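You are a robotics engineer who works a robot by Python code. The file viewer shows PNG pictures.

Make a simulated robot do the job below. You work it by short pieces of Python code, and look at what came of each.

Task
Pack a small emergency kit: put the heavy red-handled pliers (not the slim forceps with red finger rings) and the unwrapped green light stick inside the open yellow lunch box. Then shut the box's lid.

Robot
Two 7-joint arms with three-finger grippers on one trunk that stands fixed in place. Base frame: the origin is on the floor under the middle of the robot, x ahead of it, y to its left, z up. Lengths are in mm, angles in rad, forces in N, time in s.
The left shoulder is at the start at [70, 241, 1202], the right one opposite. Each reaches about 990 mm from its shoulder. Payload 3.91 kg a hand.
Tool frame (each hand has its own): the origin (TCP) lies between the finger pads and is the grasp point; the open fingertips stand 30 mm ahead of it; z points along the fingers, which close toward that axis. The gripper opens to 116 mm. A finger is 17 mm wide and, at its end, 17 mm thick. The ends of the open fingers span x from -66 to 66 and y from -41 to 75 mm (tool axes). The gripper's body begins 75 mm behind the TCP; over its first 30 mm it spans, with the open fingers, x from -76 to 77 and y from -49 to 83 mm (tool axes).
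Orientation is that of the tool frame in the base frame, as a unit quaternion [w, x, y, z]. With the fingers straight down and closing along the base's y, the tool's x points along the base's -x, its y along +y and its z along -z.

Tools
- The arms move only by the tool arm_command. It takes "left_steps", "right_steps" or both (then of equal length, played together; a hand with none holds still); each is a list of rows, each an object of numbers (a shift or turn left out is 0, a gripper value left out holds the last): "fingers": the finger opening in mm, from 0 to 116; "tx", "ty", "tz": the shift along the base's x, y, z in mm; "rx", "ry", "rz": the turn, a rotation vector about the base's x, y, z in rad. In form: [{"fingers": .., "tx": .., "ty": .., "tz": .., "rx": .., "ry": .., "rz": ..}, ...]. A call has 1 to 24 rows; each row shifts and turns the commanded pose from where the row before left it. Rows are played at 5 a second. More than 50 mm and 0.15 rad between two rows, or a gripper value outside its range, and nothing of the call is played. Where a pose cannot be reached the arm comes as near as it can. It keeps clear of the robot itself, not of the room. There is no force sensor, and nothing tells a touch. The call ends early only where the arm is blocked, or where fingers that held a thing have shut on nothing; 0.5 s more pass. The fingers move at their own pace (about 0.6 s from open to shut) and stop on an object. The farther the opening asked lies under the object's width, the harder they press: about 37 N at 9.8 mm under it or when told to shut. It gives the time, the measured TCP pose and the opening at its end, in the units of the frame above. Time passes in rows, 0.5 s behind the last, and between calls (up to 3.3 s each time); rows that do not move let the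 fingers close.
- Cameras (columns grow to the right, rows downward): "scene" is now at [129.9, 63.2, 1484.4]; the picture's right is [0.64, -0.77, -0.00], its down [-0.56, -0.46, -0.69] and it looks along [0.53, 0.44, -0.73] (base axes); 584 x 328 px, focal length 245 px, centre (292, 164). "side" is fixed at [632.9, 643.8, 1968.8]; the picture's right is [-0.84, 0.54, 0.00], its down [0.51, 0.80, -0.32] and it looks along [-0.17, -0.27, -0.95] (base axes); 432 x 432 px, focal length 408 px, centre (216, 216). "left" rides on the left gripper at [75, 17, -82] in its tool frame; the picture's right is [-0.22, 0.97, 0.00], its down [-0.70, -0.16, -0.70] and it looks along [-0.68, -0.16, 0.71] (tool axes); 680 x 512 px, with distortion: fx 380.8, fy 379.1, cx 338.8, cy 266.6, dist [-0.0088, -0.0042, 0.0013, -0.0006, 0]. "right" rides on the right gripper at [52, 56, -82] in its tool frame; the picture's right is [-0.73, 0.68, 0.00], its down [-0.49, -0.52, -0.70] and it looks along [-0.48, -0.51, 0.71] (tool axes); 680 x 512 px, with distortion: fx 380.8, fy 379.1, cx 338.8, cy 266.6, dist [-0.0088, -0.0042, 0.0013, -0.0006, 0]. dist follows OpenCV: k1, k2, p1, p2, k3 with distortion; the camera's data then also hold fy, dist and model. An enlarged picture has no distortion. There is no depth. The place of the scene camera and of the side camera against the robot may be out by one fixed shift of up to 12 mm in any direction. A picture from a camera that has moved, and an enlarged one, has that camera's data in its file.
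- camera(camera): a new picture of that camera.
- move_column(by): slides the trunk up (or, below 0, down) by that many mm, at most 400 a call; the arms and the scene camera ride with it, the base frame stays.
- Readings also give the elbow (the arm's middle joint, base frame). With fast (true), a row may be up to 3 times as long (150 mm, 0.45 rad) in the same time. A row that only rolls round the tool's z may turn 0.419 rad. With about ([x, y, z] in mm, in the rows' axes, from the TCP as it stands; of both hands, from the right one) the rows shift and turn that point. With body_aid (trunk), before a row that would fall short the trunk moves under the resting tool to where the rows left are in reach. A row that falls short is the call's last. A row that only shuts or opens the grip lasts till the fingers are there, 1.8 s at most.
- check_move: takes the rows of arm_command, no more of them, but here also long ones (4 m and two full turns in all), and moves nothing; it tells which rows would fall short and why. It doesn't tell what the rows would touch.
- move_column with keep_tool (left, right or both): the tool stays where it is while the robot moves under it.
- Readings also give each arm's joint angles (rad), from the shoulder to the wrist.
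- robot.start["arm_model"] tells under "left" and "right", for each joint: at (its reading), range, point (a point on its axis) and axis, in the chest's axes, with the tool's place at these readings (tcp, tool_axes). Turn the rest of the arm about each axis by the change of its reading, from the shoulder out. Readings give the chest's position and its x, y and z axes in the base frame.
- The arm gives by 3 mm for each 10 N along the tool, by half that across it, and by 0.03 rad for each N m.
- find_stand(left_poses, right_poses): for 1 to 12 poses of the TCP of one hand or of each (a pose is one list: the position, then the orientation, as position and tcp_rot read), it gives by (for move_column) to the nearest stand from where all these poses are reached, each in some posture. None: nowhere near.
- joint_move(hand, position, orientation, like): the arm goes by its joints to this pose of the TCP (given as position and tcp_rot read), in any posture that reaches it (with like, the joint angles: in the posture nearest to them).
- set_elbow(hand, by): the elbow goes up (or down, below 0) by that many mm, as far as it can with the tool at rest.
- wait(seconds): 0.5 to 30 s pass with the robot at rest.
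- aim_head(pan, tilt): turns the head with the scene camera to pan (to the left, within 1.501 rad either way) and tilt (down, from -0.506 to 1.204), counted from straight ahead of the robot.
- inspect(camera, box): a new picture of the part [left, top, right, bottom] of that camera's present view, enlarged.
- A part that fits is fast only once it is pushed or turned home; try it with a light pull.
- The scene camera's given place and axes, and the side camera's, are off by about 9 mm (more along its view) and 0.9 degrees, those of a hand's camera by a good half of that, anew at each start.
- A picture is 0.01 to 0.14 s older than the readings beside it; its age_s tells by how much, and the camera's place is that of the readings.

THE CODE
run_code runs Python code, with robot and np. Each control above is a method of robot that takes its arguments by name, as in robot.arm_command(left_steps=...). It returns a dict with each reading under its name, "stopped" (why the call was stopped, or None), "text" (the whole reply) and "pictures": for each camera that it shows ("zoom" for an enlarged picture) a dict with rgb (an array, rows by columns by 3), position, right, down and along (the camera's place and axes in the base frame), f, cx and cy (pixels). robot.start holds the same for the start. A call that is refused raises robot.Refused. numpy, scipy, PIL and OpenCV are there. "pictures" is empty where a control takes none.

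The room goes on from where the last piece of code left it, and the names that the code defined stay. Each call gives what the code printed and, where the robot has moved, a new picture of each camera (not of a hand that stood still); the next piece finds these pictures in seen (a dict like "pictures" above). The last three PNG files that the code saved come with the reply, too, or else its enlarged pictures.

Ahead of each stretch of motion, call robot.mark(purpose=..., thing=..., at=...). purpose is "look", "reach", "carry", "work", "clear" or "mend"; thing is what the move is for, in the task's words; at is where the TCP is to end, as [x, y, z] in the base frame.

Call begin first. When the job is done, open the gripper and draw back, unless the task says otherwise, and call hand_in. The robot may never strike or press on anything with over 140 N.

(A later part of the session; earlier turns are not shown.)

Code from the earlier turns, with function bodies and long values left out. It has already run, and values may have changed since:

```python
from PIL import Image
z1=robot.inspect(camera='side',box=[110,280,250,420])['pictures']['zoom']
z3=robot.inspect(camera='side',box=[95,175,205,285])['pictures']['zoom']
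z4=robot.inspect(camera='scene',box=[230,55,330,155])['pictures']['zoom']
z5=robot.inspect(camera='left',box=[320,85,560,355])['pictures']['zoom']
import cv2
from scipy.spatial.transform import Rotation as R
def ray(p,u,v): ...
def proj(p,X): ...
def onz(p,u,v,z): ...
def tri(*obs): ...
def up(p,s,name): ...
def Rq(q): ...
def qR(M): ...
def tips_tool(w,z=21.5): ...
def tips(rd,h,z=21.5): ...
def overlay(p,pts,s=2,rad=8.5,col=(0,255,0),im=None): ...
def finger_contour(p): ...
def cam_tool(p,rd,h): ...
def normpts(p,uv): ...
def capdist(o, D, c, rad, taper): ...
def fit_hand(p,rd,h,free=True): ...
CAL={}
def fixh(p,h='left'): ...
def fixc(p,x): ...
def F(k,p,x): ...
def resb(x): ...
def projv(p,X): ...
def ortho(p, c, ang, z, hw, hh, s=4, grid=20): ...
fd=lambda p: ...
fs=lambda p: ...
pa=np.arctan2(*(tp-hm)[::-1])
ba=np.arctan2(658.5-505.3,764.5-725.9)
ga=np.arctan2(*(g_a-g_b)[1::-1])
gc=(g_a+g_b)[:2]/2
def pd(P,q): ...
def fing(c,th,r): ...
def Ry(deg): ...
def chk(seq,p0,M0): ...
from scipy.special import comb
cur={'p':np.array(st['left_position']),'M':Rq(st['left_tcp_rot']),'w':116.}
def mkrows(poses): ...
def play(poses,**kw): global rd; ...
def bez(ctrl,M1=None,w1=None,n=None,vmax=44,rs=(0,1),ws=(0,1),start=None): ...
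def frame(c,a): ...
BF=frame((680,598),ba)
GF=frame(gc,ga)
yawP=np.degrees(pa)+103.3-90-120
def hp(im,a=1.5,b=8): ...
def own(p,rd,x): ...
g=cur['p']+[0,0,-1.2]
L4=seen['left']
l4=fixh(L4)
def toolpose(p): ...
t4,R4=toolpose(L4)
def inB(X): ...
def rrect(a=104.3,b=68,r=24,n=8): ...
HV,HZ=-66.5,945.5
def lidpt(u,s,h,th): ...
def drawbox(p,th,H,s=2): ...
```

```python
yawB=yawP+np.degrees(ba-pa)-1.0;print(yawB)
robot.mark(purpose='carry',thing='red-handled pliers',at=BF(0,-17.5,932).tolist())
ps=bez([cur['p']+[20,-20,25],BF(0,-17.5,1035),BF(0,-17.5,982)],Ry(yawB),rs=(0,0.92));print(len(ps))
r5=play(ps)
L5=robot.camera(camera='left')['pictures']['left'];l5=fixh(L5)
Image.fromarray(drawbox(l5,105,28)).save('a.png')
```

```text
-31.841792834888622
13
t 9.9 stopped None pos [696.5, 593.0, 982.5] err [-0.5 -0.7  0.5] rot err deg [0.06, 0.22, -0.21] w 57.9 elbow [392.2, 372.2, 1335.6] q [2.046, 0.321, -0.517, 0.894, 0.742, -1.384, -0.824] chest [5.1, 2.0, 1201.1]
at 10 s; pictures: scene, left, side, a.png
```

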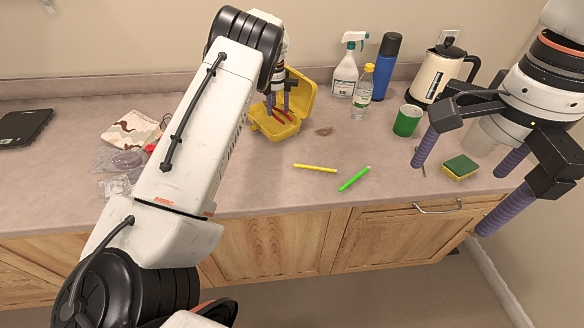

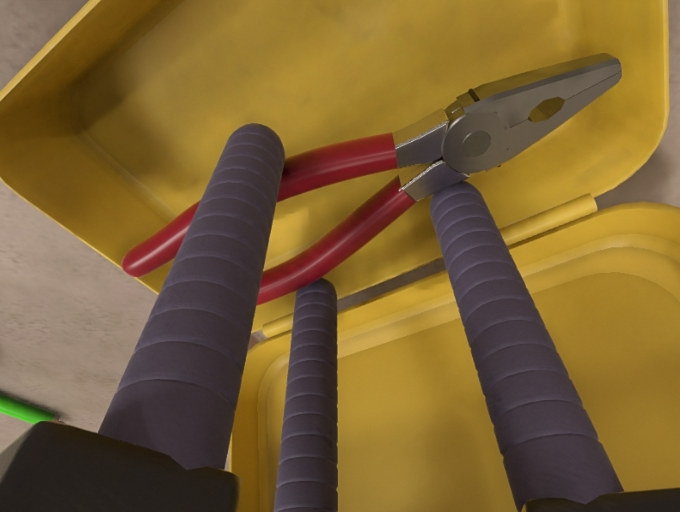

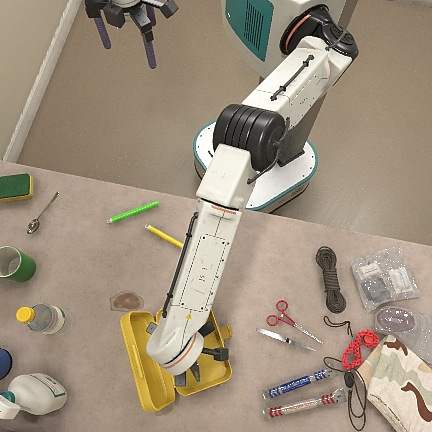

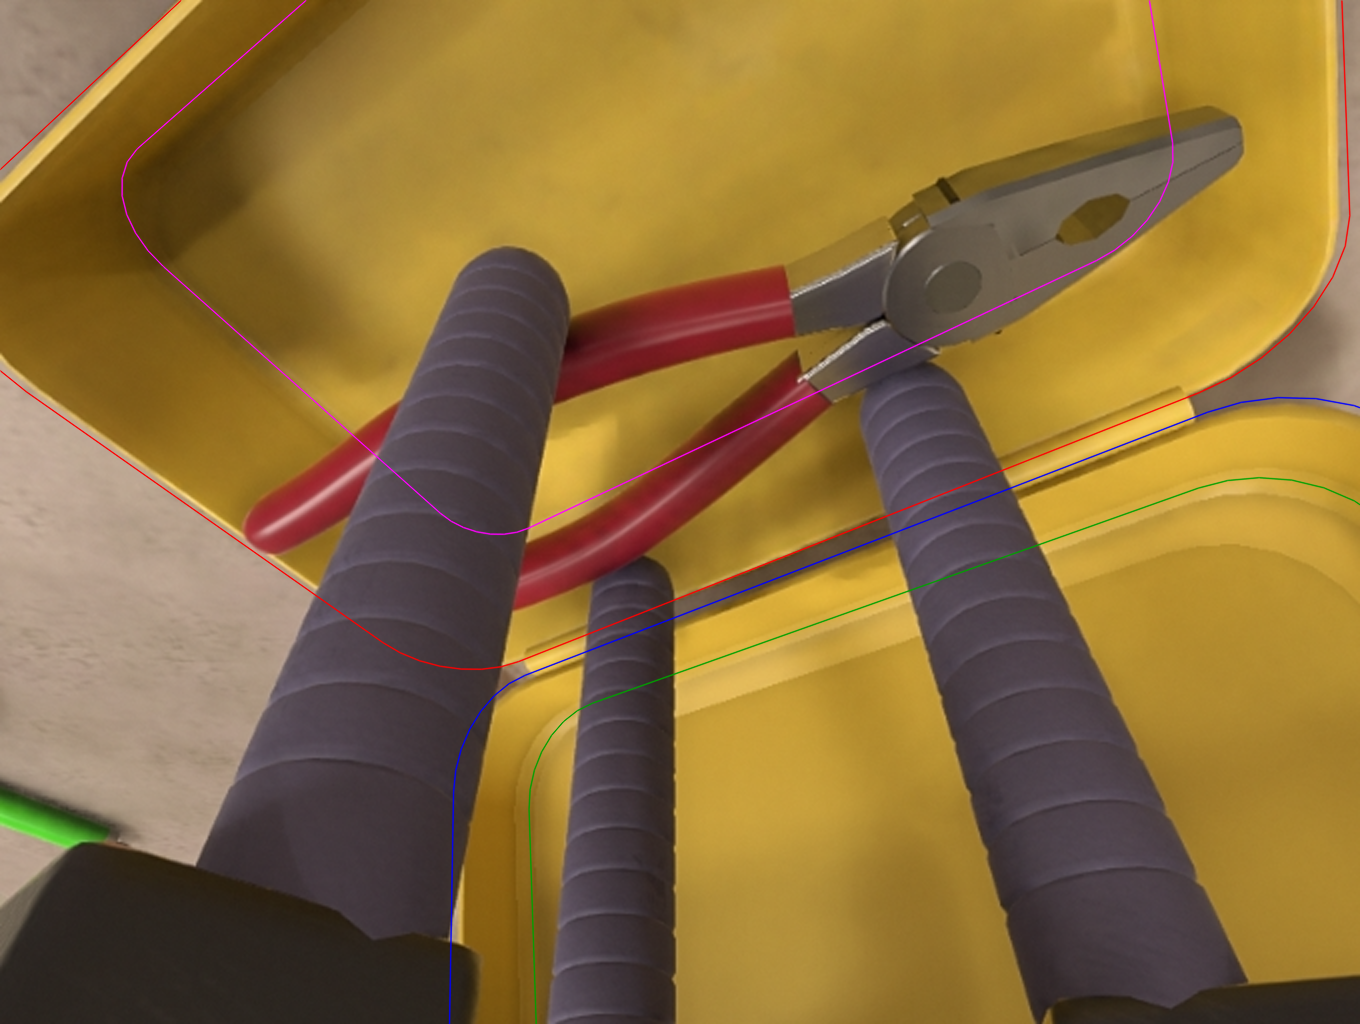

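```python
g=BF(0,-17,932.5)
robot.mark(purpose='carry',thing='red-handled pliers',at=g.tolist())
r6=play(bez([g],n=5))
if r6['stopped'] is None and abs(r6['left_position'][2]-g[2])<5:
    robot.mark(purpose='clear',thing='red-handled pliers',at=BF(0,-17,1000).tolist())
    r7=play([(g,cur['M'],67)])
```

```text
t 11.2 stopped None pos [696.6, 592.8, 936.3] err [ 0.1 -1.   3.8] rot err deg [0.17, 0.19, -0.21] w 57.9 elbow [399.1, 374.5, 1308.0] q [1.97, 0.335, -0.489, 0.881, 0.73, -1.312, -0.852] chest [3.8, 1.6, 1200.5]
t 12.2 stopped None pos [695.4, 591.8, 934.1] err [-1.1 -2.   1.6] rot err deg [-0.22, 0.06, -0.1] w 66.7 elbow [398.3, 374.3, 1310.7] q [1.97, 0.339, -0.485, 0.883, 0.731, -1.309, -0.857] chest [3.9, 1.6, 1200.3]
at 12 s; pictures: scene, left, side
```

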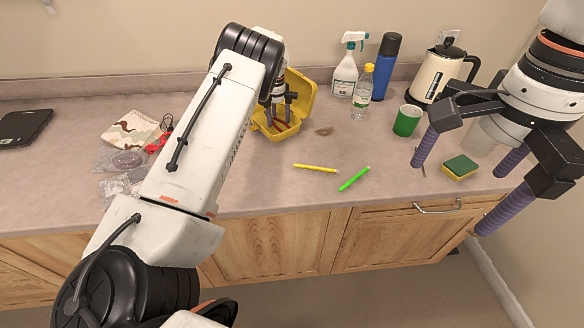

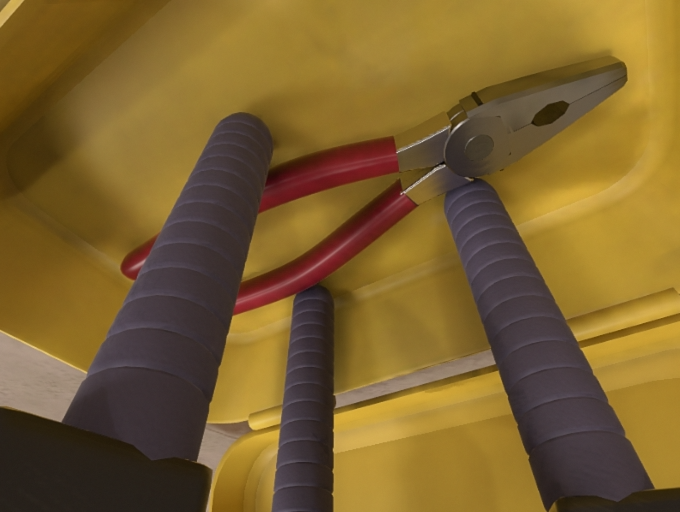

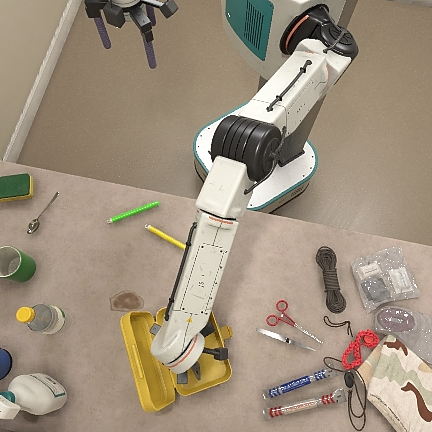

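```python
yawG=np.degrees(ga)-60
gG=GF(-2,5.5,930)
robot.mark(purpose='reach',thing='green light stick',at=gG.tolist())
p0=cur['p'].copy()
pre=[(p0+[0,0,8],cur['M'],None),(p0+[0,0,28],cur['M'],None)]
s0={'p':pre[-1][0],'M':cur['M'],'w':cur['w']}
C=np.array([s0['p'],BF(0,-15,1030),BF(0,15,1045),GF(-2,5.5,1060),GF(-2,5.5,975)])
tt=np.linspace(0,1,800);k=4;B=sum(comb(k,i)*(tt**i*(1-tt)**(k-i))[:,None]*C[i] for i in range(k+1));S=np.r_[0,np.cumsum(np.linalg.norm(np.diff(B,axis=0),axis=1))]
v=np.array([30,38]+[44]*8+[36,24,10]);s=np.cumsum(v)/v.sum()
ps=list(pre)
for i,a in enumerate(s):
    q=np.array([np.interp(a*S[-1],S,B[:,j]) for j in range(3)]);b=np.clip((a-0.15)/0.78,0,1)
    ps.append((q,Ry(yawB+(yawG-yawB)*b),{5:58,6:50}.get(i)))
for q,_,_ in ps: print(inB(q))
print(S[-1]/v.sum()*44)
r8=play(ps)
```

```text
[  0.  -17.  940.5]
[  0.  -17.  960.5]
[ -1.9 -14.6 987.5]
[ -22.   -10.5 1014.1]
[ -59.4   -9.8 1027.6]
[ -98.9  -11.4 1033.7]
[-138.7  -14.3 1036.3]
[-178.5  -18.  1036.7]
[-218.2  -22.2 1035. ]
[-257.8  -26.8 1031.4]
[-296.9  -31.8 1025.1]
[-335.2  -37.  1014.8]
[-364.2  -41.1 1000.3]
[-377.9  -43.1  983.9]
[-379.5  -43.4  975. ]
39.99792076261754
t 16.3 stopped None pos [626.7, 218.8, 975.0] err [-2.6 -0.6  0. ] rot err deg [-0.04, -0.25, -0.04] w 50.0 elbow [329.9, 177.2, 1462.7] q [2.443, -0.183, -0.101, 1.696, 0.531, -0.895, -1.178] chest [4.8, -0.5, 1201.7]
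at 16 s; pictures: scene, left, side
```

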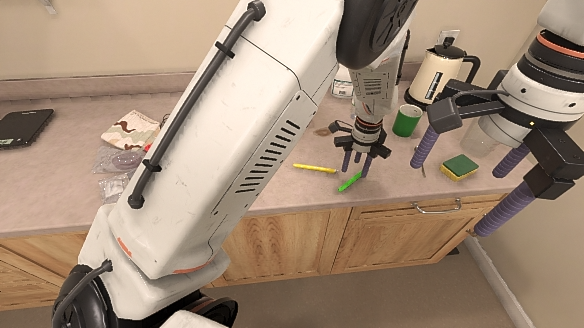

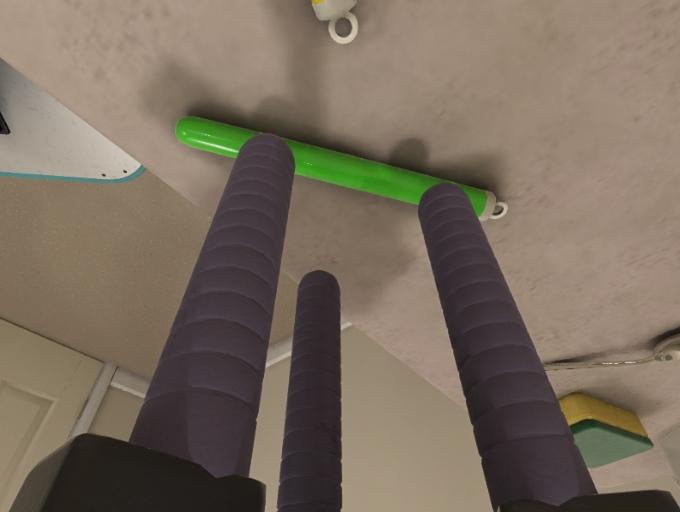

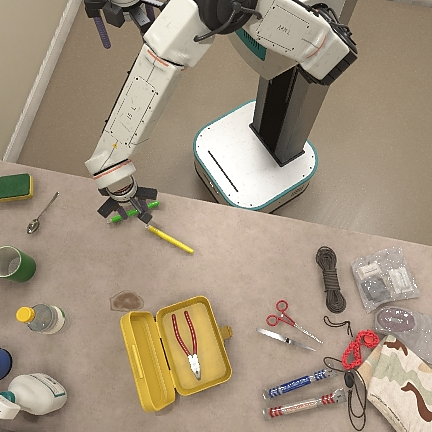

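```python
L8=seen['left'];l8=fixh(L8);t8,R8=toolpose(L8);print(t8,cur['p'])
im=ortho(l8,gc,ga,908,100,70,5)
for T in t8+tips_tool(50)@R8.T:
    d=T[:2]-gc;u=d@[np.cos(ga),np.sin(ga)];v=d@[-np.sin(ga),np.cos(ga)];print(round(u,1),round(v,1))
    cv2.circle(im,(int((u+100)*5),int((70-v)*5)),int(8.5*5),(255,0,0),2)
Image.fromarray(im).save('a.png')
print(tri((l8,343,28),(fd(z3),203.5,201)),tri((l8,498,210),(fd(z3),53,183)))
z7=robot.inspect(camera='side',box=[110,280,250,420])['pictures']['zoom']
Image.fromarray(np.hstack([ortho(fd(z7),(680,598),ba,909,120,100,3),ortho(fd(z7),(680,598),ba,945,120,100,3)])).save('b.png')
```

```text
[626.8 218.2 977.5] [629.3 219.4 975. ]
24.8 20.6
-4.3 -29.6
-33.2 20.7
(array([621.8, 266.2, 902.2]), array([0.7, 0.7])) (array([702.4, 201.3, 912.1]), array([0.1, 0.1]))
at 16 s; pictures: a.png, b.png
```

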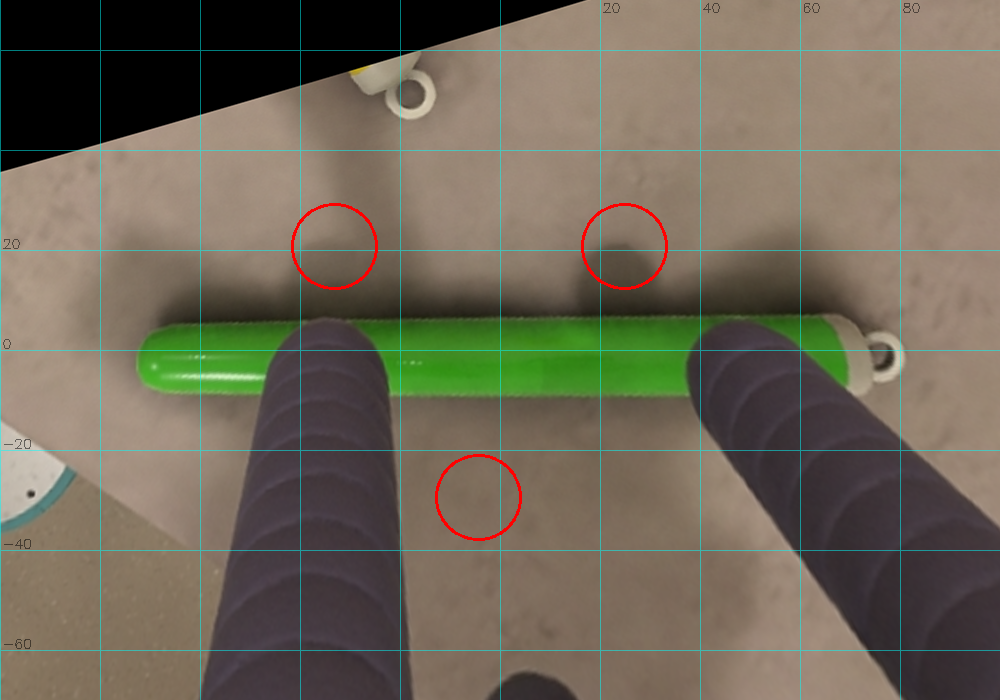

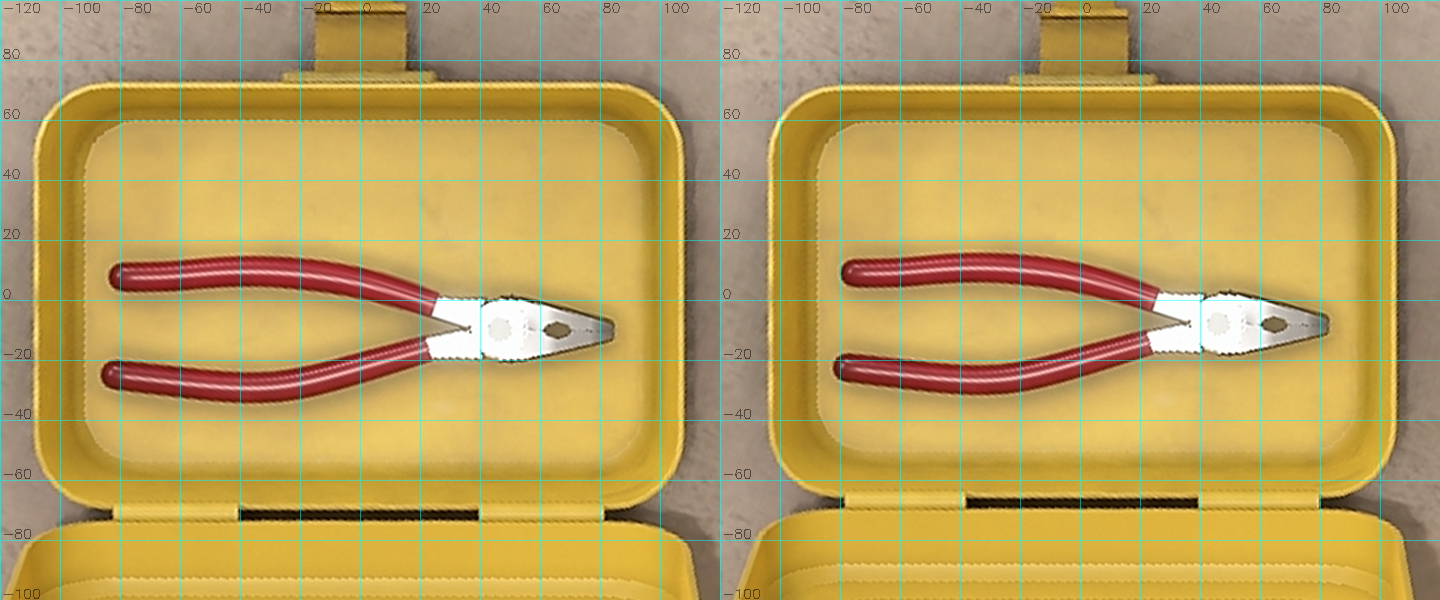

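```python
gG=GF(1,4.7,930.3)
robot.mark(purpose='reach',thing='green light stick',at=gG.tolist())
r9=play(bez([gG],n=4)+[(gG,cur['M'],None),(gG,cur['M'],14)])
```

```text
t 18.0 stopped None pos [632.3, 218.1, 930.8] err [0.2 0.1 0.5] rot err deg [0.0, 0.0, -0.36] w 21.1 elbow [353.2, 180.7, 1438.8] q [2.347, -0.176, -0.096, 1.667, 0.508, -0.817, -1.197] chest [4.9, -0.5, 1201.7]
at 18 s; pictures: scene, left, side
```

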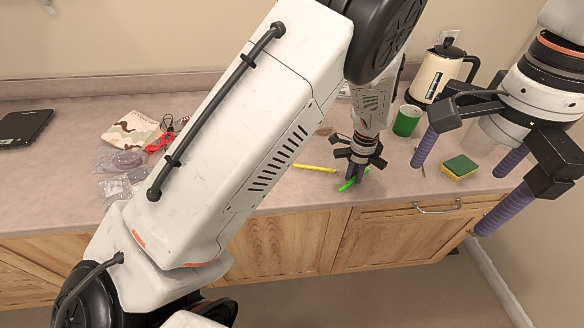

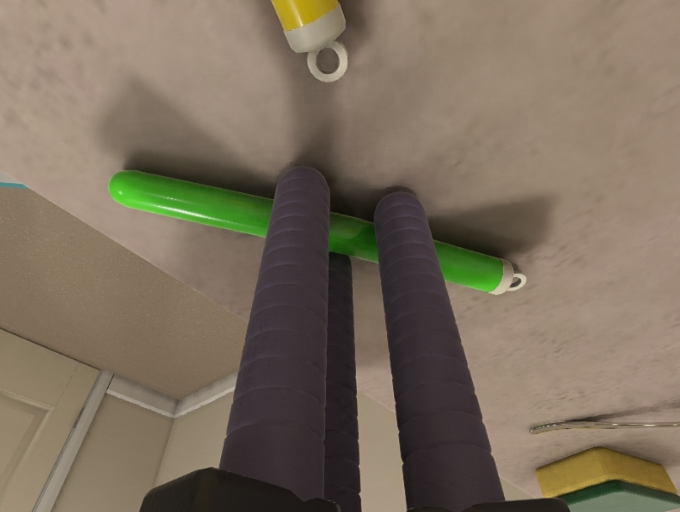

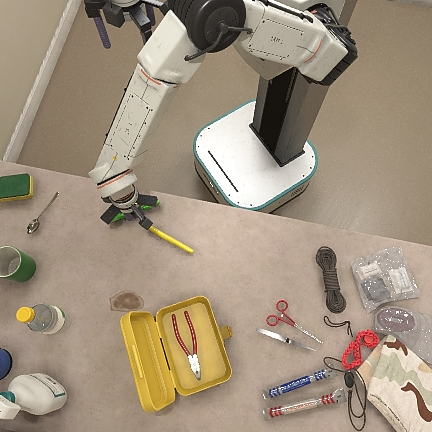

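```python
yawS=yawG+np.degrees(ba-ga);print(yawS)
robot.mark(purpose='carry',thing='green light stick',at=BF(11,41.5,934).tolist())
ps=bez([cur['p']+[0,0,110],BF(-200,30,1020),BF(11,41.5,1045),BF(11,41.5,985)],Ry(yawS),rs=(0.05,0.93));print(len(ps))
for q,_,_ in ps: print(inB(q))
r10=play(ps)
```

```text
15.858207165111367
15
[-379.8  -46.3  938. ]
[-374.4  -44.1  959. ]
[-355.   -36.9  983.4]
[-324.   -26.4 1000.5]
[-289.8  -15.9 1010.9]
[-254.5   -6.  1017.4]
[-218.6    3.1 1021.5]
[-182.4   11.5 1023.9]
[-146.    19.1 1024.9]
[-109.3   25.9 1024.5]
[ -72.6   31.8 1022.3]
[ -36.3   36.8 1017.2]
[  -5.8   40.2 1007.4]
[  9.6  41.4 992.6]
[ 11.   41.5 985. ]
t 22.0 stopped None pos [641.5, 619.1, 985.3] err [-0.9  0.3  0.3] rot err deg [-0.13, 0.1, -0.12] w 20.5 elbow [378.7, 364.7, 1367.5] q [2.133, 0.291, -0.646, 1.107, 0.813, -1.29, -0.176] chest [4.9, 1.3, 1201.6]
at 22 s; pictures: scene, left, side
```

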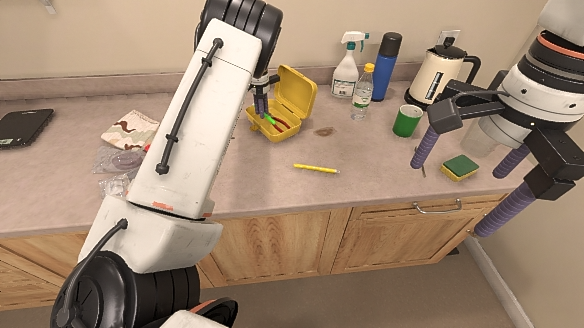

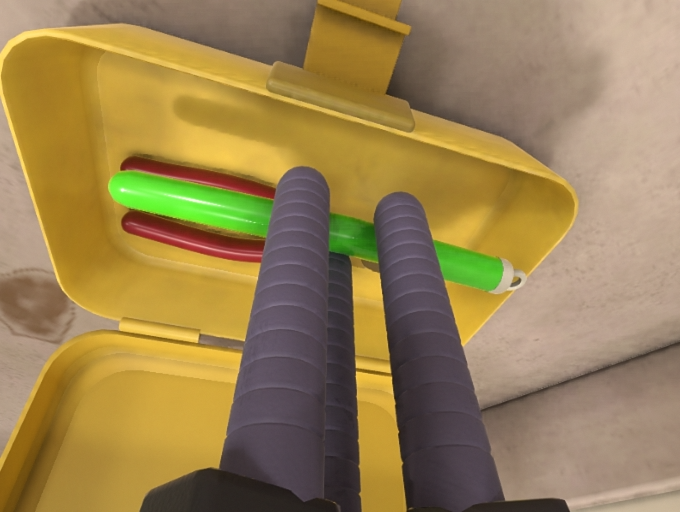

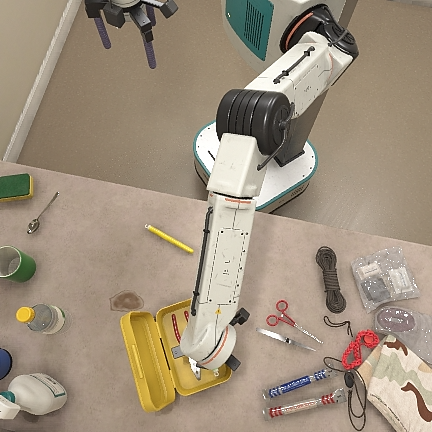

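```python
L10=seen['left'];l10=fixh(L10);t10,_=toolpose(L10)
e1=inB(onz(l10,108,186,t10[2]-23));e2=inB(onz(l10,527,281,t10[2]-23));print(e1,e2)
assert e2[0]<95 and e1[0]>-90
g=BF(11,41,934.3)
robot.mark(purpose='carry',thing='green light stick',at=g.tolist())
r11=play(bez([g],n=5))
if r11['stopped'] is None and abs(r11['left_position'][2]-g[2])<5:
    robot.mark(purpose='clear',thing='green light stick',at=BF(11,41,1000).tolist())
    r12=play([(g,cur['M'],31)])
```

```text
[-66.3  35.2 961.7] [ 86.7  35.6 961.7]
t 23.4 stopped None pos [642.6, 616.8, 935.7] err [-0.3 -1.9  1.4] rot err deg [0.13, -0.1, 0.01] w 20.5 elbow [391.5, 371.1, 1344.0] q [2.061, 0.307, -0.611, 1.11, 0.805, -1.196, -0.22] chest [5.0, 1.4, 1201.6]
t 24.0 stopped None pos [642.8, 617.3, 935.9] err [-0.1 -1.4  1.6] rot err deg [0.11, 0.02, 0.01] w 30.5 elbow [389.3, 371.9, 1341.2] q [2.059, 0.311, -0.611, 1.103, 0.805, -1.201, -0.216] chest [4.9, 1.3, 1201.6]
at 24 s; pictures: scene, left, side
```

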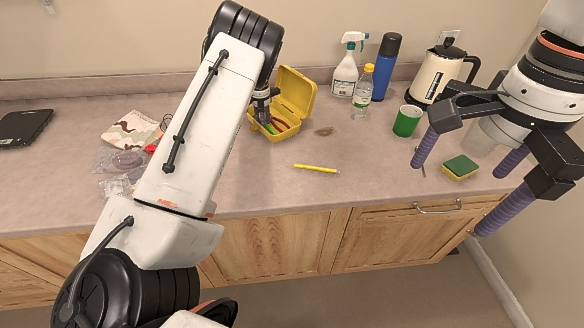

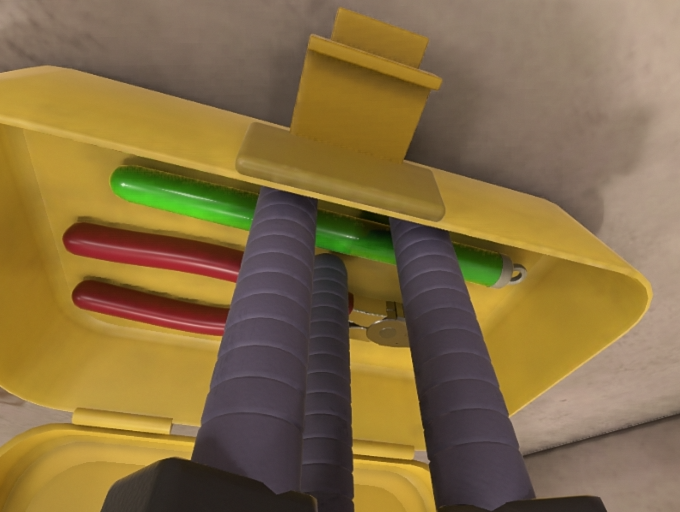

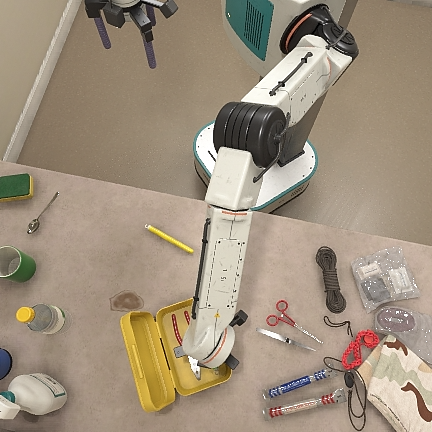

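```python
HZ=944.5
Uax=np.array([np.cos(ba),np.sin(ba),0]);Vax=np.array([-np.sin(ba),np.cos(ba),0])
def Mt(al): return R.from_rotvec(-Uax*np.radians(al)).as_matrix()@Ry(yawS)
print((Mt(15)[:,2]@Vax).round(2), tips_tool(90)@Mt(15).T@Vax, (tips_tool(90)@Mt(15).T)[:,2])
WL=84;UL=-15
def poseB(v,z,al,w=WL,u=UL):
    M=Mt(al);return BF(u,v,z)-M@tips_tool(w)[1],M
def lid2(th,H=30):
    P=np.array([(2.5,0),(139,0),(139,6),(143,7),(143,11),(138,12),(137,H-6),(131,H),(8,H),(2.5,H-6),(2.5,0)],float)
    Q=np.vstack([np.linspace(a,b,max(2,int(np.linalg.norm(b-a)))) for a,b in zip(P[:-1],P[1:])]);t=np.radians(th)
    return np.c_[HV+Q[:,0]*np.cos(t)-Q[:,1]*np.sin(t),HZ+Q[:,0]*np.sin(t)+Q[:,1]*np.cos(t)]
def fd2(p,M,w,k,Q):
    a=inB(p+M@tips_tool(w)[k])[1:];b=inB(p+M@tips_tool(w,-75)[k])[1:]
    t=np.clip((Q-a)@(b-a)/((b-a)@(b-a)),0,1);return np.linalg.norm(a+t[:,None]*(b-a)-Q,axis=1).min()-8.5
def Bat(th,s=112,h=38.5):
    t=np.radians(th);return HV+s*np.cos(t)-h*np.sin(t),HZ+s*np.sin(t)+h*np.cos(t)
ths=np.arange(0,106,1.)
for th in (115,105,95,85,75,65,55,45,35,25,15,8,0):
    s=np.interp(th,[0,60,115],[104,112,120])
    v,z=Bat(th,s);p,M=poseB(v,z,15)
    ok=[t for t in ths if t<th+20 and fd2(p,M,WL,1,lid2(t))>0 and fd2(p,M,WL,0,lid2(t))>0]
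    grp=np.split(np.array(ok),np.where(np.diff(ok)>1)[0]+1) if ok else []
    print(th,round(v),round(z),'tcp',inB(p),'pair tip',inB(p+M@tips_tool(WL)[0]),[(float(g[0]),float(g[-1])) for g in grp])
seq=[(BF(11,41,1000),Mt(0)),poseB(-80,1105,15),poseB(-130,1105,15),poseB(-147,1075,15),poseB(-150,1045,15)]+[poseB(*Bat(t),15) for t in (100,80,60,40,20,0)]
print(chk(seq,cur['p'],cur['M']))
Image.fromarray(np.hstack([drawbox(fd(z1),105,30),drawbox(fs(z4),105,30,3)[:864,400:1400]])).save('b.png')
```

```text
-0.26 [ 20.3 -57.2  20.3] [-27.7  -6.9 -27.7]
115 -152 1037 tcp [ -15.   -97.8 1044.7] pair tip [  28.7  -78.9 1017.4] [(0.0, 68.0)]
105 -134 1049 tcp [ -15.   -80.  1056.7] pair tip [  28.7  -61.2 1029.4] [(0.0, 59.0), (93.0, 100.0)]
95 -115 1058 tcp [ -15.   -60.7 1065.5] pair tip [  28.7  -41.9 1038.2] [(0.0, 51.0), (81.0, 92.0)]
85 -95 1063 tcp [ -15.   -40.4 1070.7] pair tip [  28.7  -21.6 1043.4] [(0.0, 44.0), (72.0, 83.0)]
75 -74 1065 tcp [ -15.   -19.8 1072.5] pair tip [  28.7   -1.  1045.2] [(0.0, 38.0), (64.0, 75.0)]
65 -54 1063 tcp [ -15.     0.6 1070.6] pair tip [  28.7   19.4 1043.3] [(0.0, 31.0), (55.0, 65.0)]
55 -34 1058 tcp [ -15.    20.2 1065.5] pair tip [  28.7   39.  1038.2] [(0.0, 26.0), (46.0, 55.0)]
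45 -16 1050 tcp [ -15.    38.4 1057.2] pair tip [  28.7   57.2 1029.9] [(0.0, 28.0), (34.0, 45.0)]
35 0 1038 tcp [ -15.    54.8 1046.1] pair tip [  28.7   73.6 1018.8] [(0.0, 35.0)]
25 15 1025 tcp [ -15.    68.9 1032.5] pair tip [  28.7   87.7 1005.1] [(0.0, 25.0)]
15 26 1009 tcp [ -15.    80.3 1016.8] pair tip [ 28.7  99.1 989.5] [(0.0, 15.0)]
8 32 997 tcp [ -15.    86.5 1004.9] pair tip [ 28.7 105.4 977.6] [(0.0, 8.0)]
0 38 983 tcp [-15.   91.8 990.7] pair tip [ 28.7 110.7 963.4] [(0.0, 0.0)]
every row is in reach
at 24 s; pictures: scene, side, b.png
```

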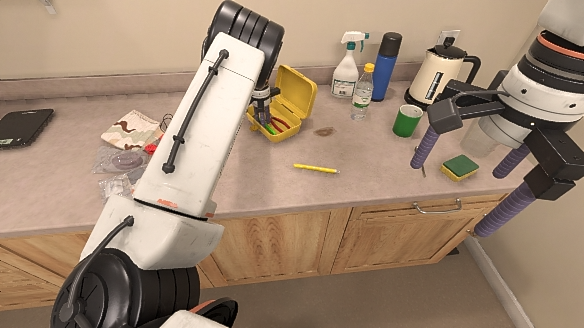

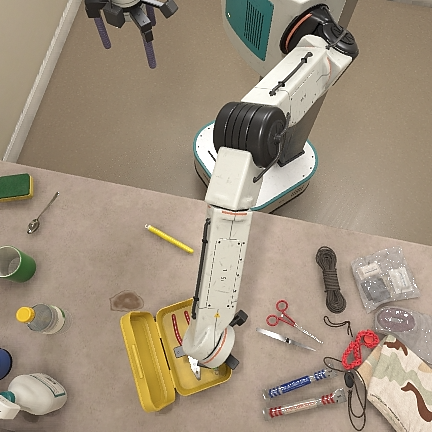

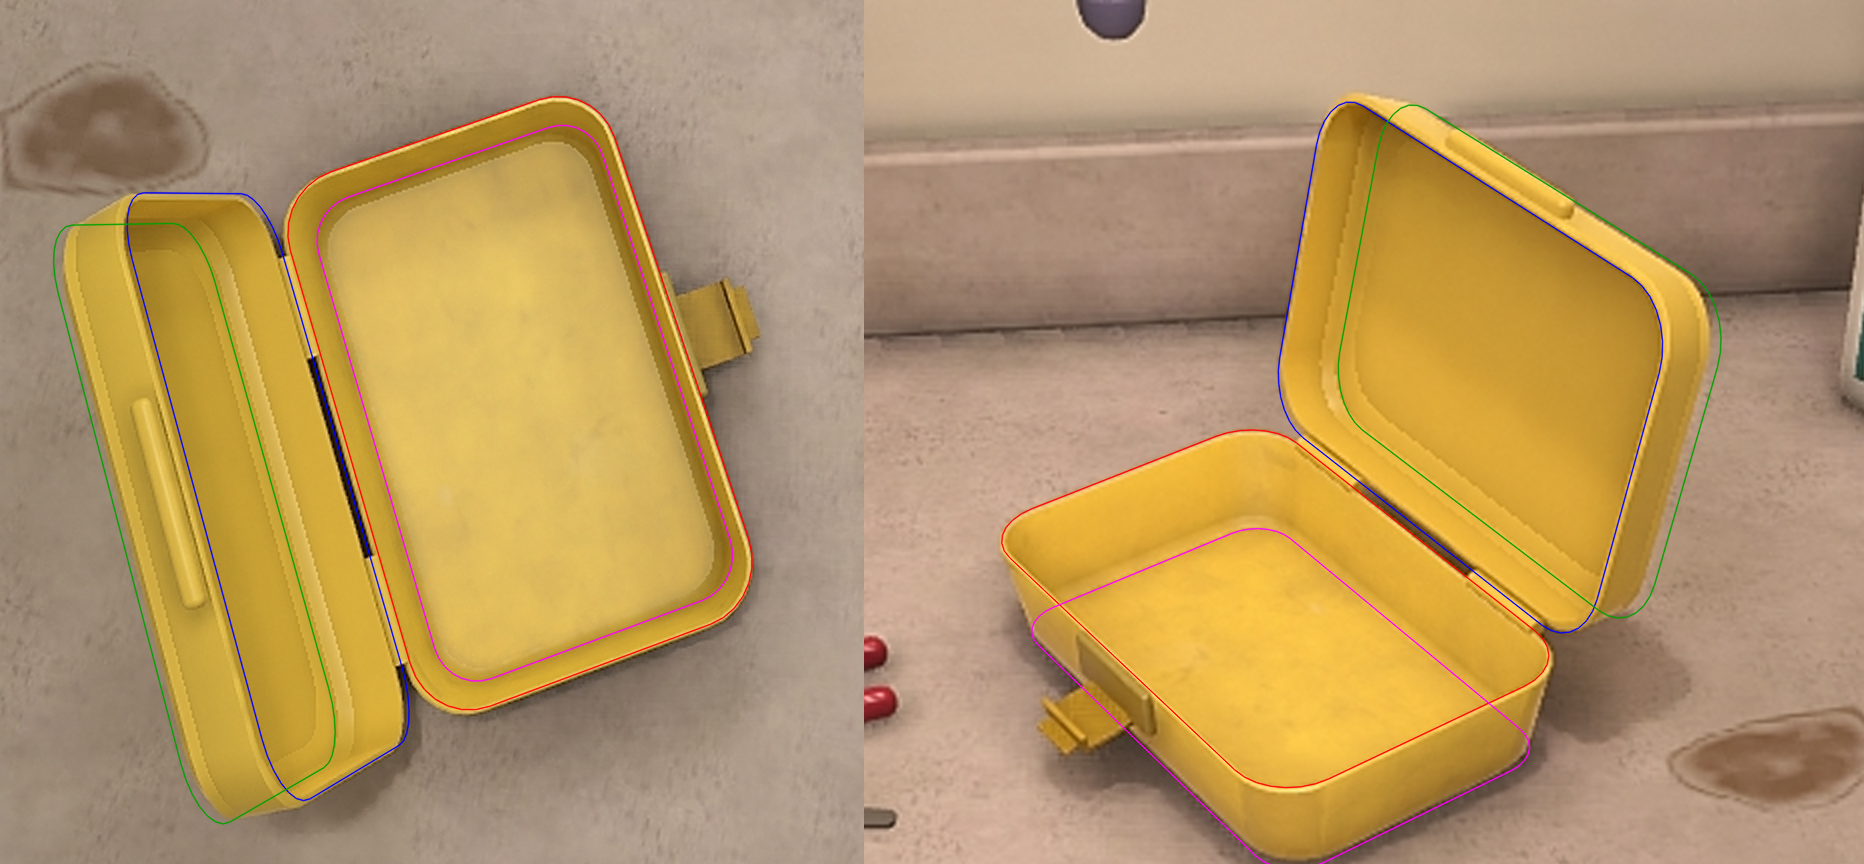

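```python
from scipy.interpolate import PchipInterpolator, CubicSpline
W=[cur['p'].copy(),cur['p']+[0,0,25],cur['p']+[0,0,50],BF(6,33,1035),BF(-4,5,1092),poseB(-105,1107,15)[0],poseB(-138,1094,15)[0],poseB(-150,1072,15)[0],poseB(-152,1050,15)[0]]
W=np.array(W);S=np.r_[0,np.cumsum(np.linalg.norm(np.diff(W,axis=0),axis=1))];sp=PchipInterpolator(S,W)
v=np.array([8,18,28,34,36,36,34,30,26,22,19,16,12,6.]);s=np.cumsum(v)/v.sum()*S[-1]
ps=[];wprev=31
for i,a in enumerate(s):
    al=np.interp(a,[55,200],[0,15]);w={4:50,5:68,6:WL}.get(i);ps.append((sp(a),Mt(al),w));wprev=w or wprev
    print(inB(sp(a)),round(al,1),[round(fd2(sp(a),Mt(al),wprev,k,lid2(105)),1) for k in (1,0)])
print(robot.check_move(left_steps=mkrows(ps))['text'])
robot.mark(purpose='reach',thing="lunch box's lid",at=W[-1].tolist())
r13=play(ps)
```

```text
[ 11.   41.  941.9] 0.0 [np.float64(75.6), np.float64(111.6)]
[ 11.   41.  959.1] 0.0 [np.float64(75.6), np.float64(111.6)]
[ 11.   41.  985.7] 0.0 [np.float64(77.4), np.float64(112.9)]
[   8.3   36.9 1018. ] 3.0 [np.float64(80.9), np.float64(115.2)]
[   3.8   28.2 1051.3] 6.5 [np.float64(71.6), np.float64(118.3)]
[  -1.7   12.6 1083.3] 10.1 [np.float64(56.2), np.float64(114.0)]
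[  -7.8   -9.3 1101.9] 13.4 [np.float64(32.9), np.float64(99.4)]
[ -13.5  -37.5 1113.1] 15.0 [np.float64(20.1), np.float64(74.3)]
[ -15.3  -61.7 1112.9] 15.0 [np.float64(16.6), np.float64(50.8)]
[ -15.   -81.4 1103.5] 15.0 [np.float64(18.4), np.float64(29.4)]
[ -15.   -92.3 1089.8] 15.0 [np.float64(15.8), np.float64(15.3)]
[ -15.   -96.4 1075. ] 15.0 [np.float64(13.1), np.float64(7.6)]
[ -15.   -97.5 1063.6] 15.0 [np.float64(11.3), np.float64(3.5)]
[ -15.   -97.7 1057.7] 15.0 [np.float64(9.9), np.float64(1.8)]
every row is in reach
t 27.1 stopped None pos [771.6, 559.7, 1056.7] err [ 0.6  0.1 -1. ] rot err deg [-0.21, -0.04, -0.11] w 83.4 elbow [384.7, 365.5, 1355.1] q [2.1, 0.3, -0.506, 0.81, 0.899, -1.335, -0.019] chest [5.5, 1.8, 1200.4]
at 27 s; pictures: scene, left, side
```

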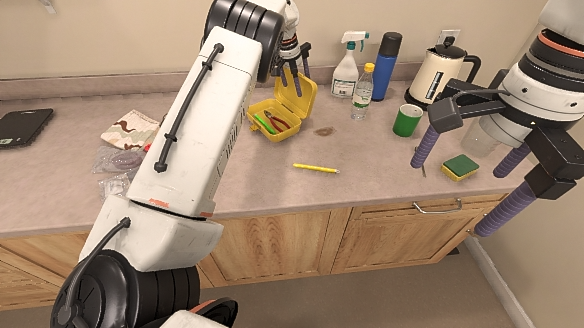

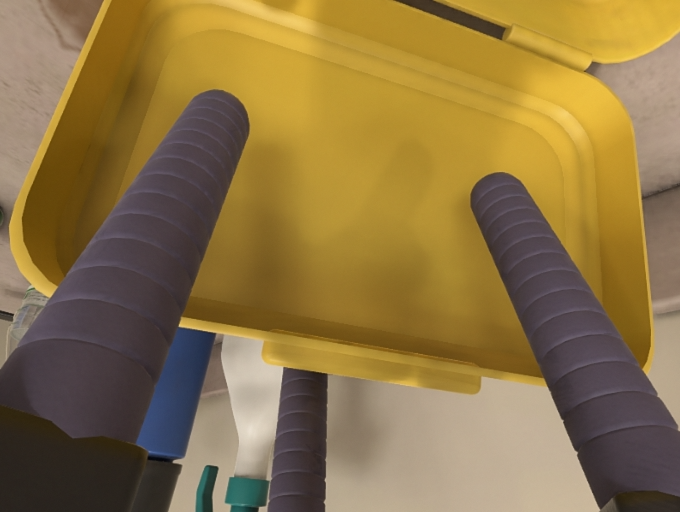

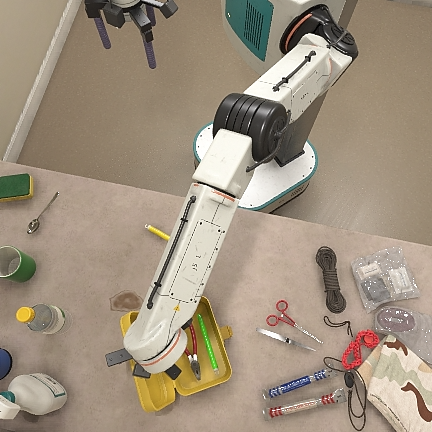

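```python
Bp=[(-147,1052),(-136,1056.5),(-121,1062),(-104,1066),(-86,1067.5),(-69,1066),(-55,1062.5),(-47,1059.5)]
ps=[(*poseB(v,z,15),None) for v,z in Bp]
robot.mark(purpose='work',thing="lunch box's lid",at=ps[-1][0].tolist())
r14=play(ps)
L14=robot.camera(camera='left')['pictures']['left']
z8=robot.inspect(camera='scene',box=[230,55,330,155])['pictures']['zoom']
Image.fromarray(drawbox(fixh(L14),62,28)).save('a.png')
Image.fromarray(drawbox(fs(z8),62,28,3)[:,300:1400]).save('b.png')
```

```text
t 29.3 stopped None pos [668.2, 584.6, 1067.1] err [-1.  -0.6 -0.1] rot err deg [-0.19, -0.15, -0.11] w 83.4 elbow [335.7, 354.4, 1431.6] q [2.36, 0.258, -0.628, 1.272, 0.888, -1.152, -0.309] chest [4.5, 1.3, 1202.6]
at 29 s; pictures: scene, left, side, a.png, b.png
```

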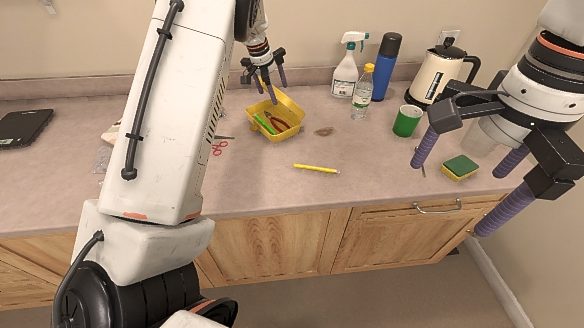

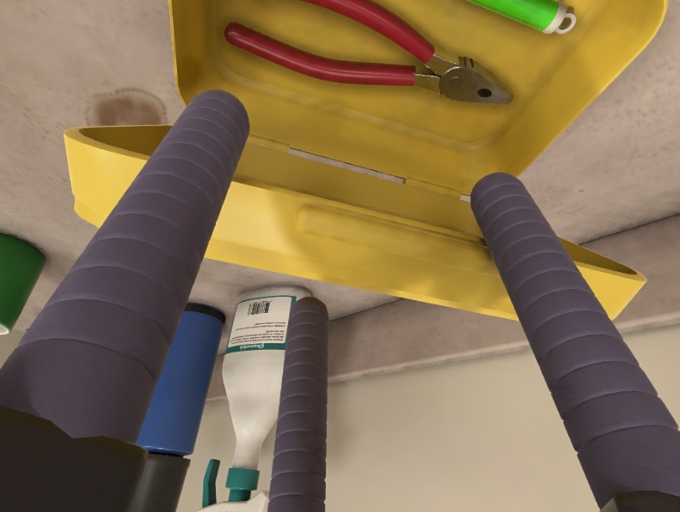

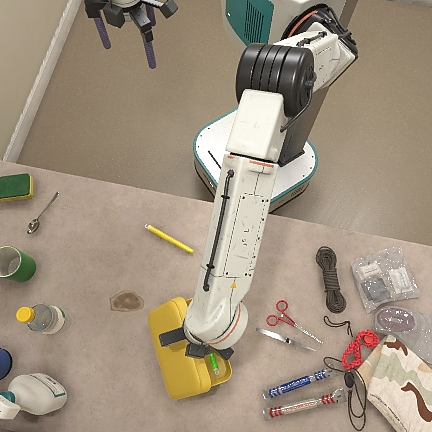

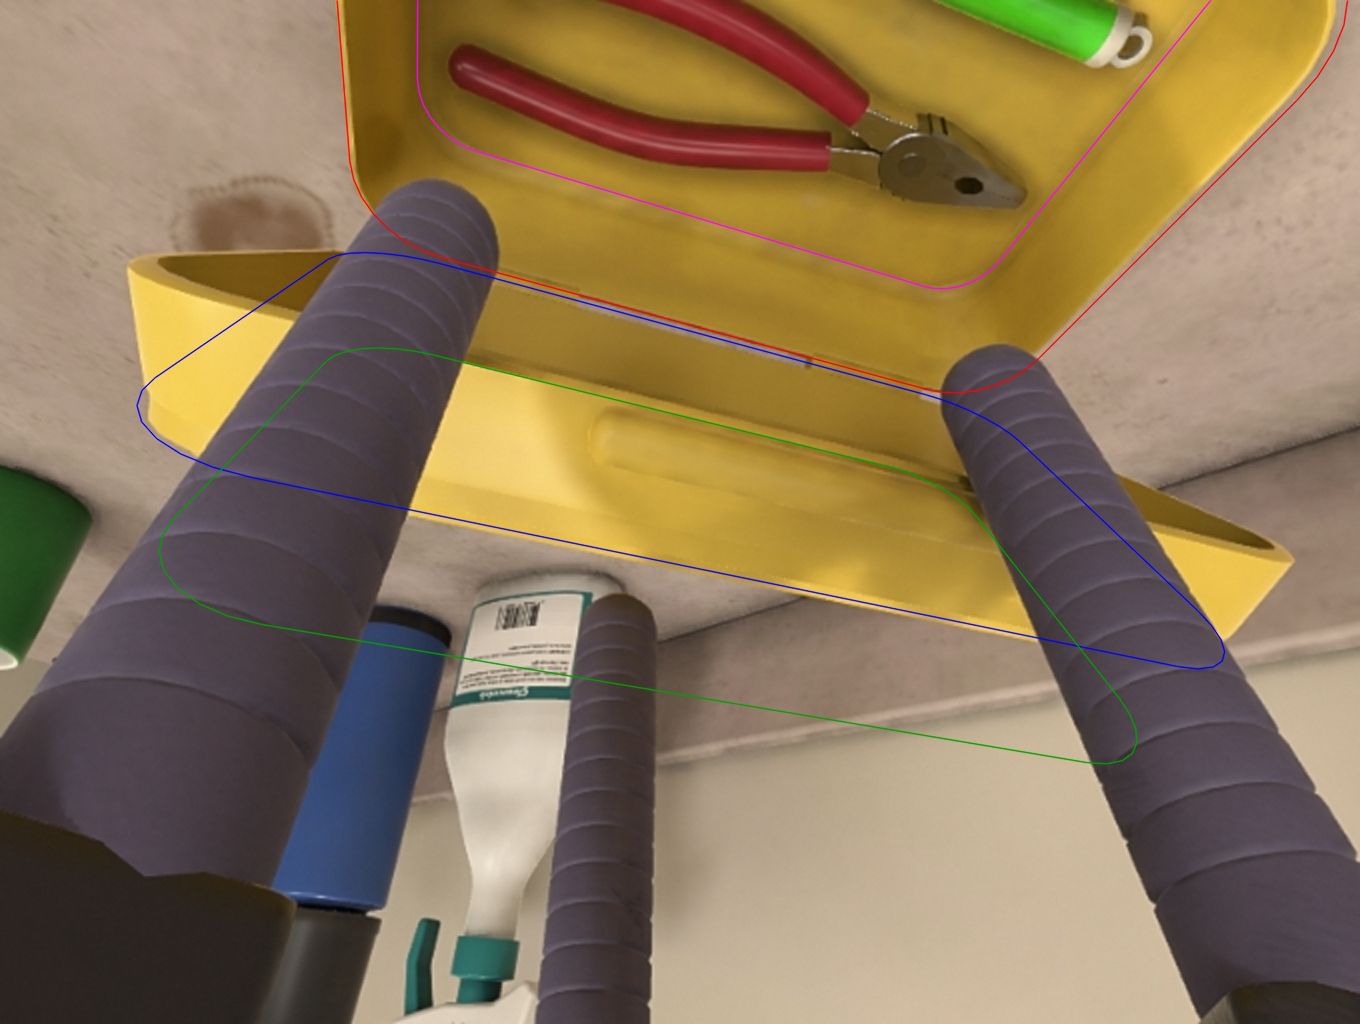

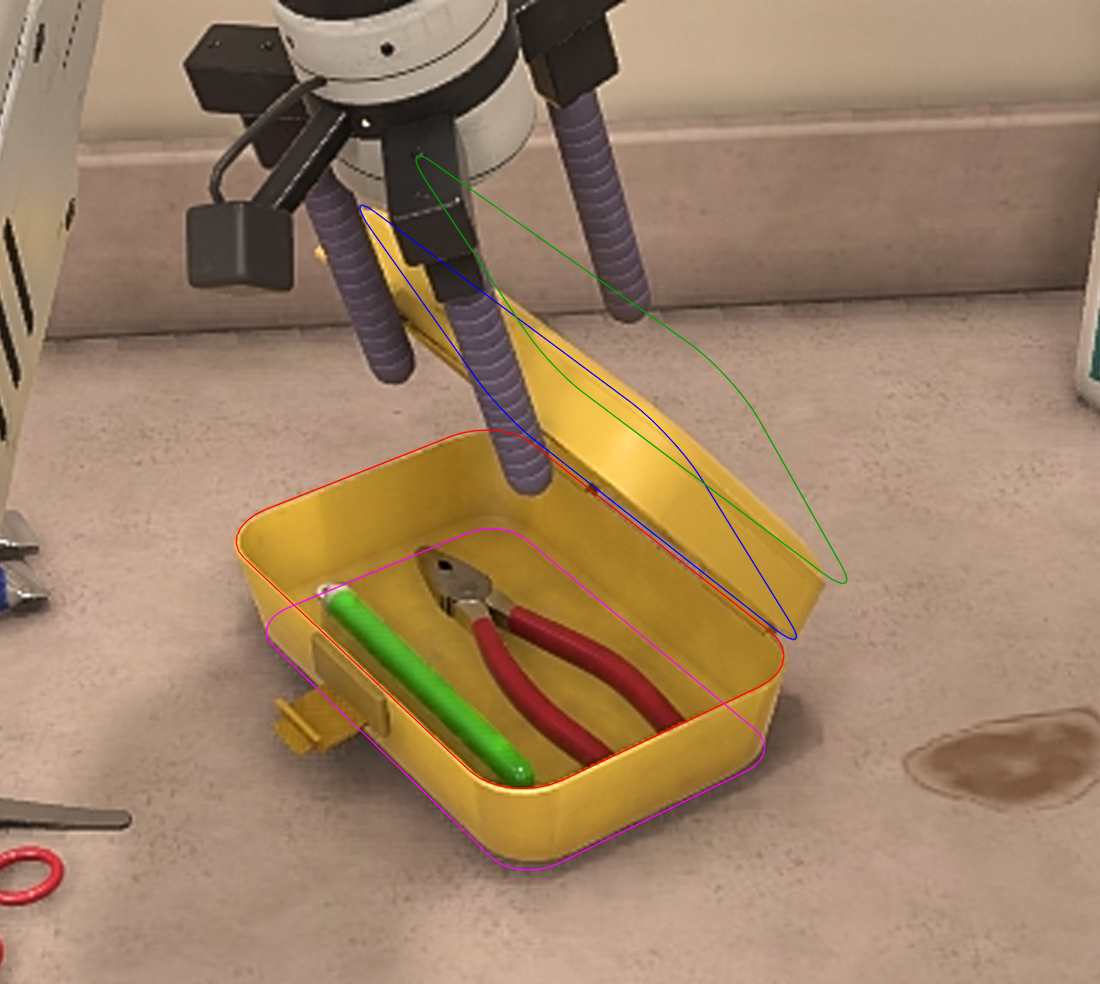

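```python
def poseP(v,z,al,u=UL):
    M=Mt(al);T=tips_tool(WL);return BF(u,v,z)-M@((T[0]+T[2])/2),M
ps=[]
for th,al,l in((49.5,16.5,14),(45,19,14),(39,22.5,13),(33,26,12),(27,29.5,11),(21.5,33,10),(16.5,36,9),(12,38,8)):
    t=np.radians(th);a=np.radians(al)
    P=np.array([HV+139*np.cos(t),HZ+139*np.sin(t)])+8.5*np.array([np.cos(a),-np.sin(a)])+l*np.array([-np.sin(a),-np.cos(a)])
    ps.append((*poseP(*P,al),None));print(th,P,round(fd2(ps[-1][0],ps[-1][1],WL,1,lid2(th)),1))
for P in((76,958.5),(81,957),(86,956),(92,956),(96,956)): ps.append((*poseP(*P,38),None))
print(inB(cur['p']+cur['M']@tips_tool(WL)[0]))
c=robot.check_move(left_steps=mkrows(ps))['text'];print(c)
if 'every row' in c:
    robot.mark(purpose='work',thing="lunch box's lid",at=ps[-1][0].tolist())
    r15=play(ps)
    L15=robot.camera(camera='left')['pictures']['left']
    z9=robot.inspect(camera='scene',box=[235,85,315,155])['pictures']['zoom']
    Image.fromarray(drawbox(fixh(L15),0,28)).save('a.png')
    up(z9,2.5,'b.png')
```

```text
49.5 [  27.9 1034.4] 17.2
45 [  35.3 1026.8] 15.8
39 [  44.4 1016.7] 14.4
33 [  52.5 1005.7] 13.0
27 [ 59.3 993.8] 11.5
21.5 [ 64.5 982.4] 10.4
16.5 [ 68.4 971.7] 9.4
12 [ 71.2 961.9] 7.9
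[  28.7   26.2 1039.9]
every row is in reach
t 32.3 stopped None pos [589.8, 603.7, 988.4] err [ 0.1 -1.6 -0.1] rot err deg [-0.11, 0.06, 0.04] w 83.4 elbow [224.4, 475.1, 1446.8] q [2.672, 0.646, -0.574, 1.7, 0.998, -0.595, -1.136] chest [3.5, 1.9, 1202.0]
at 32 s; pictures: scene, left, side, a.png, b.png
```

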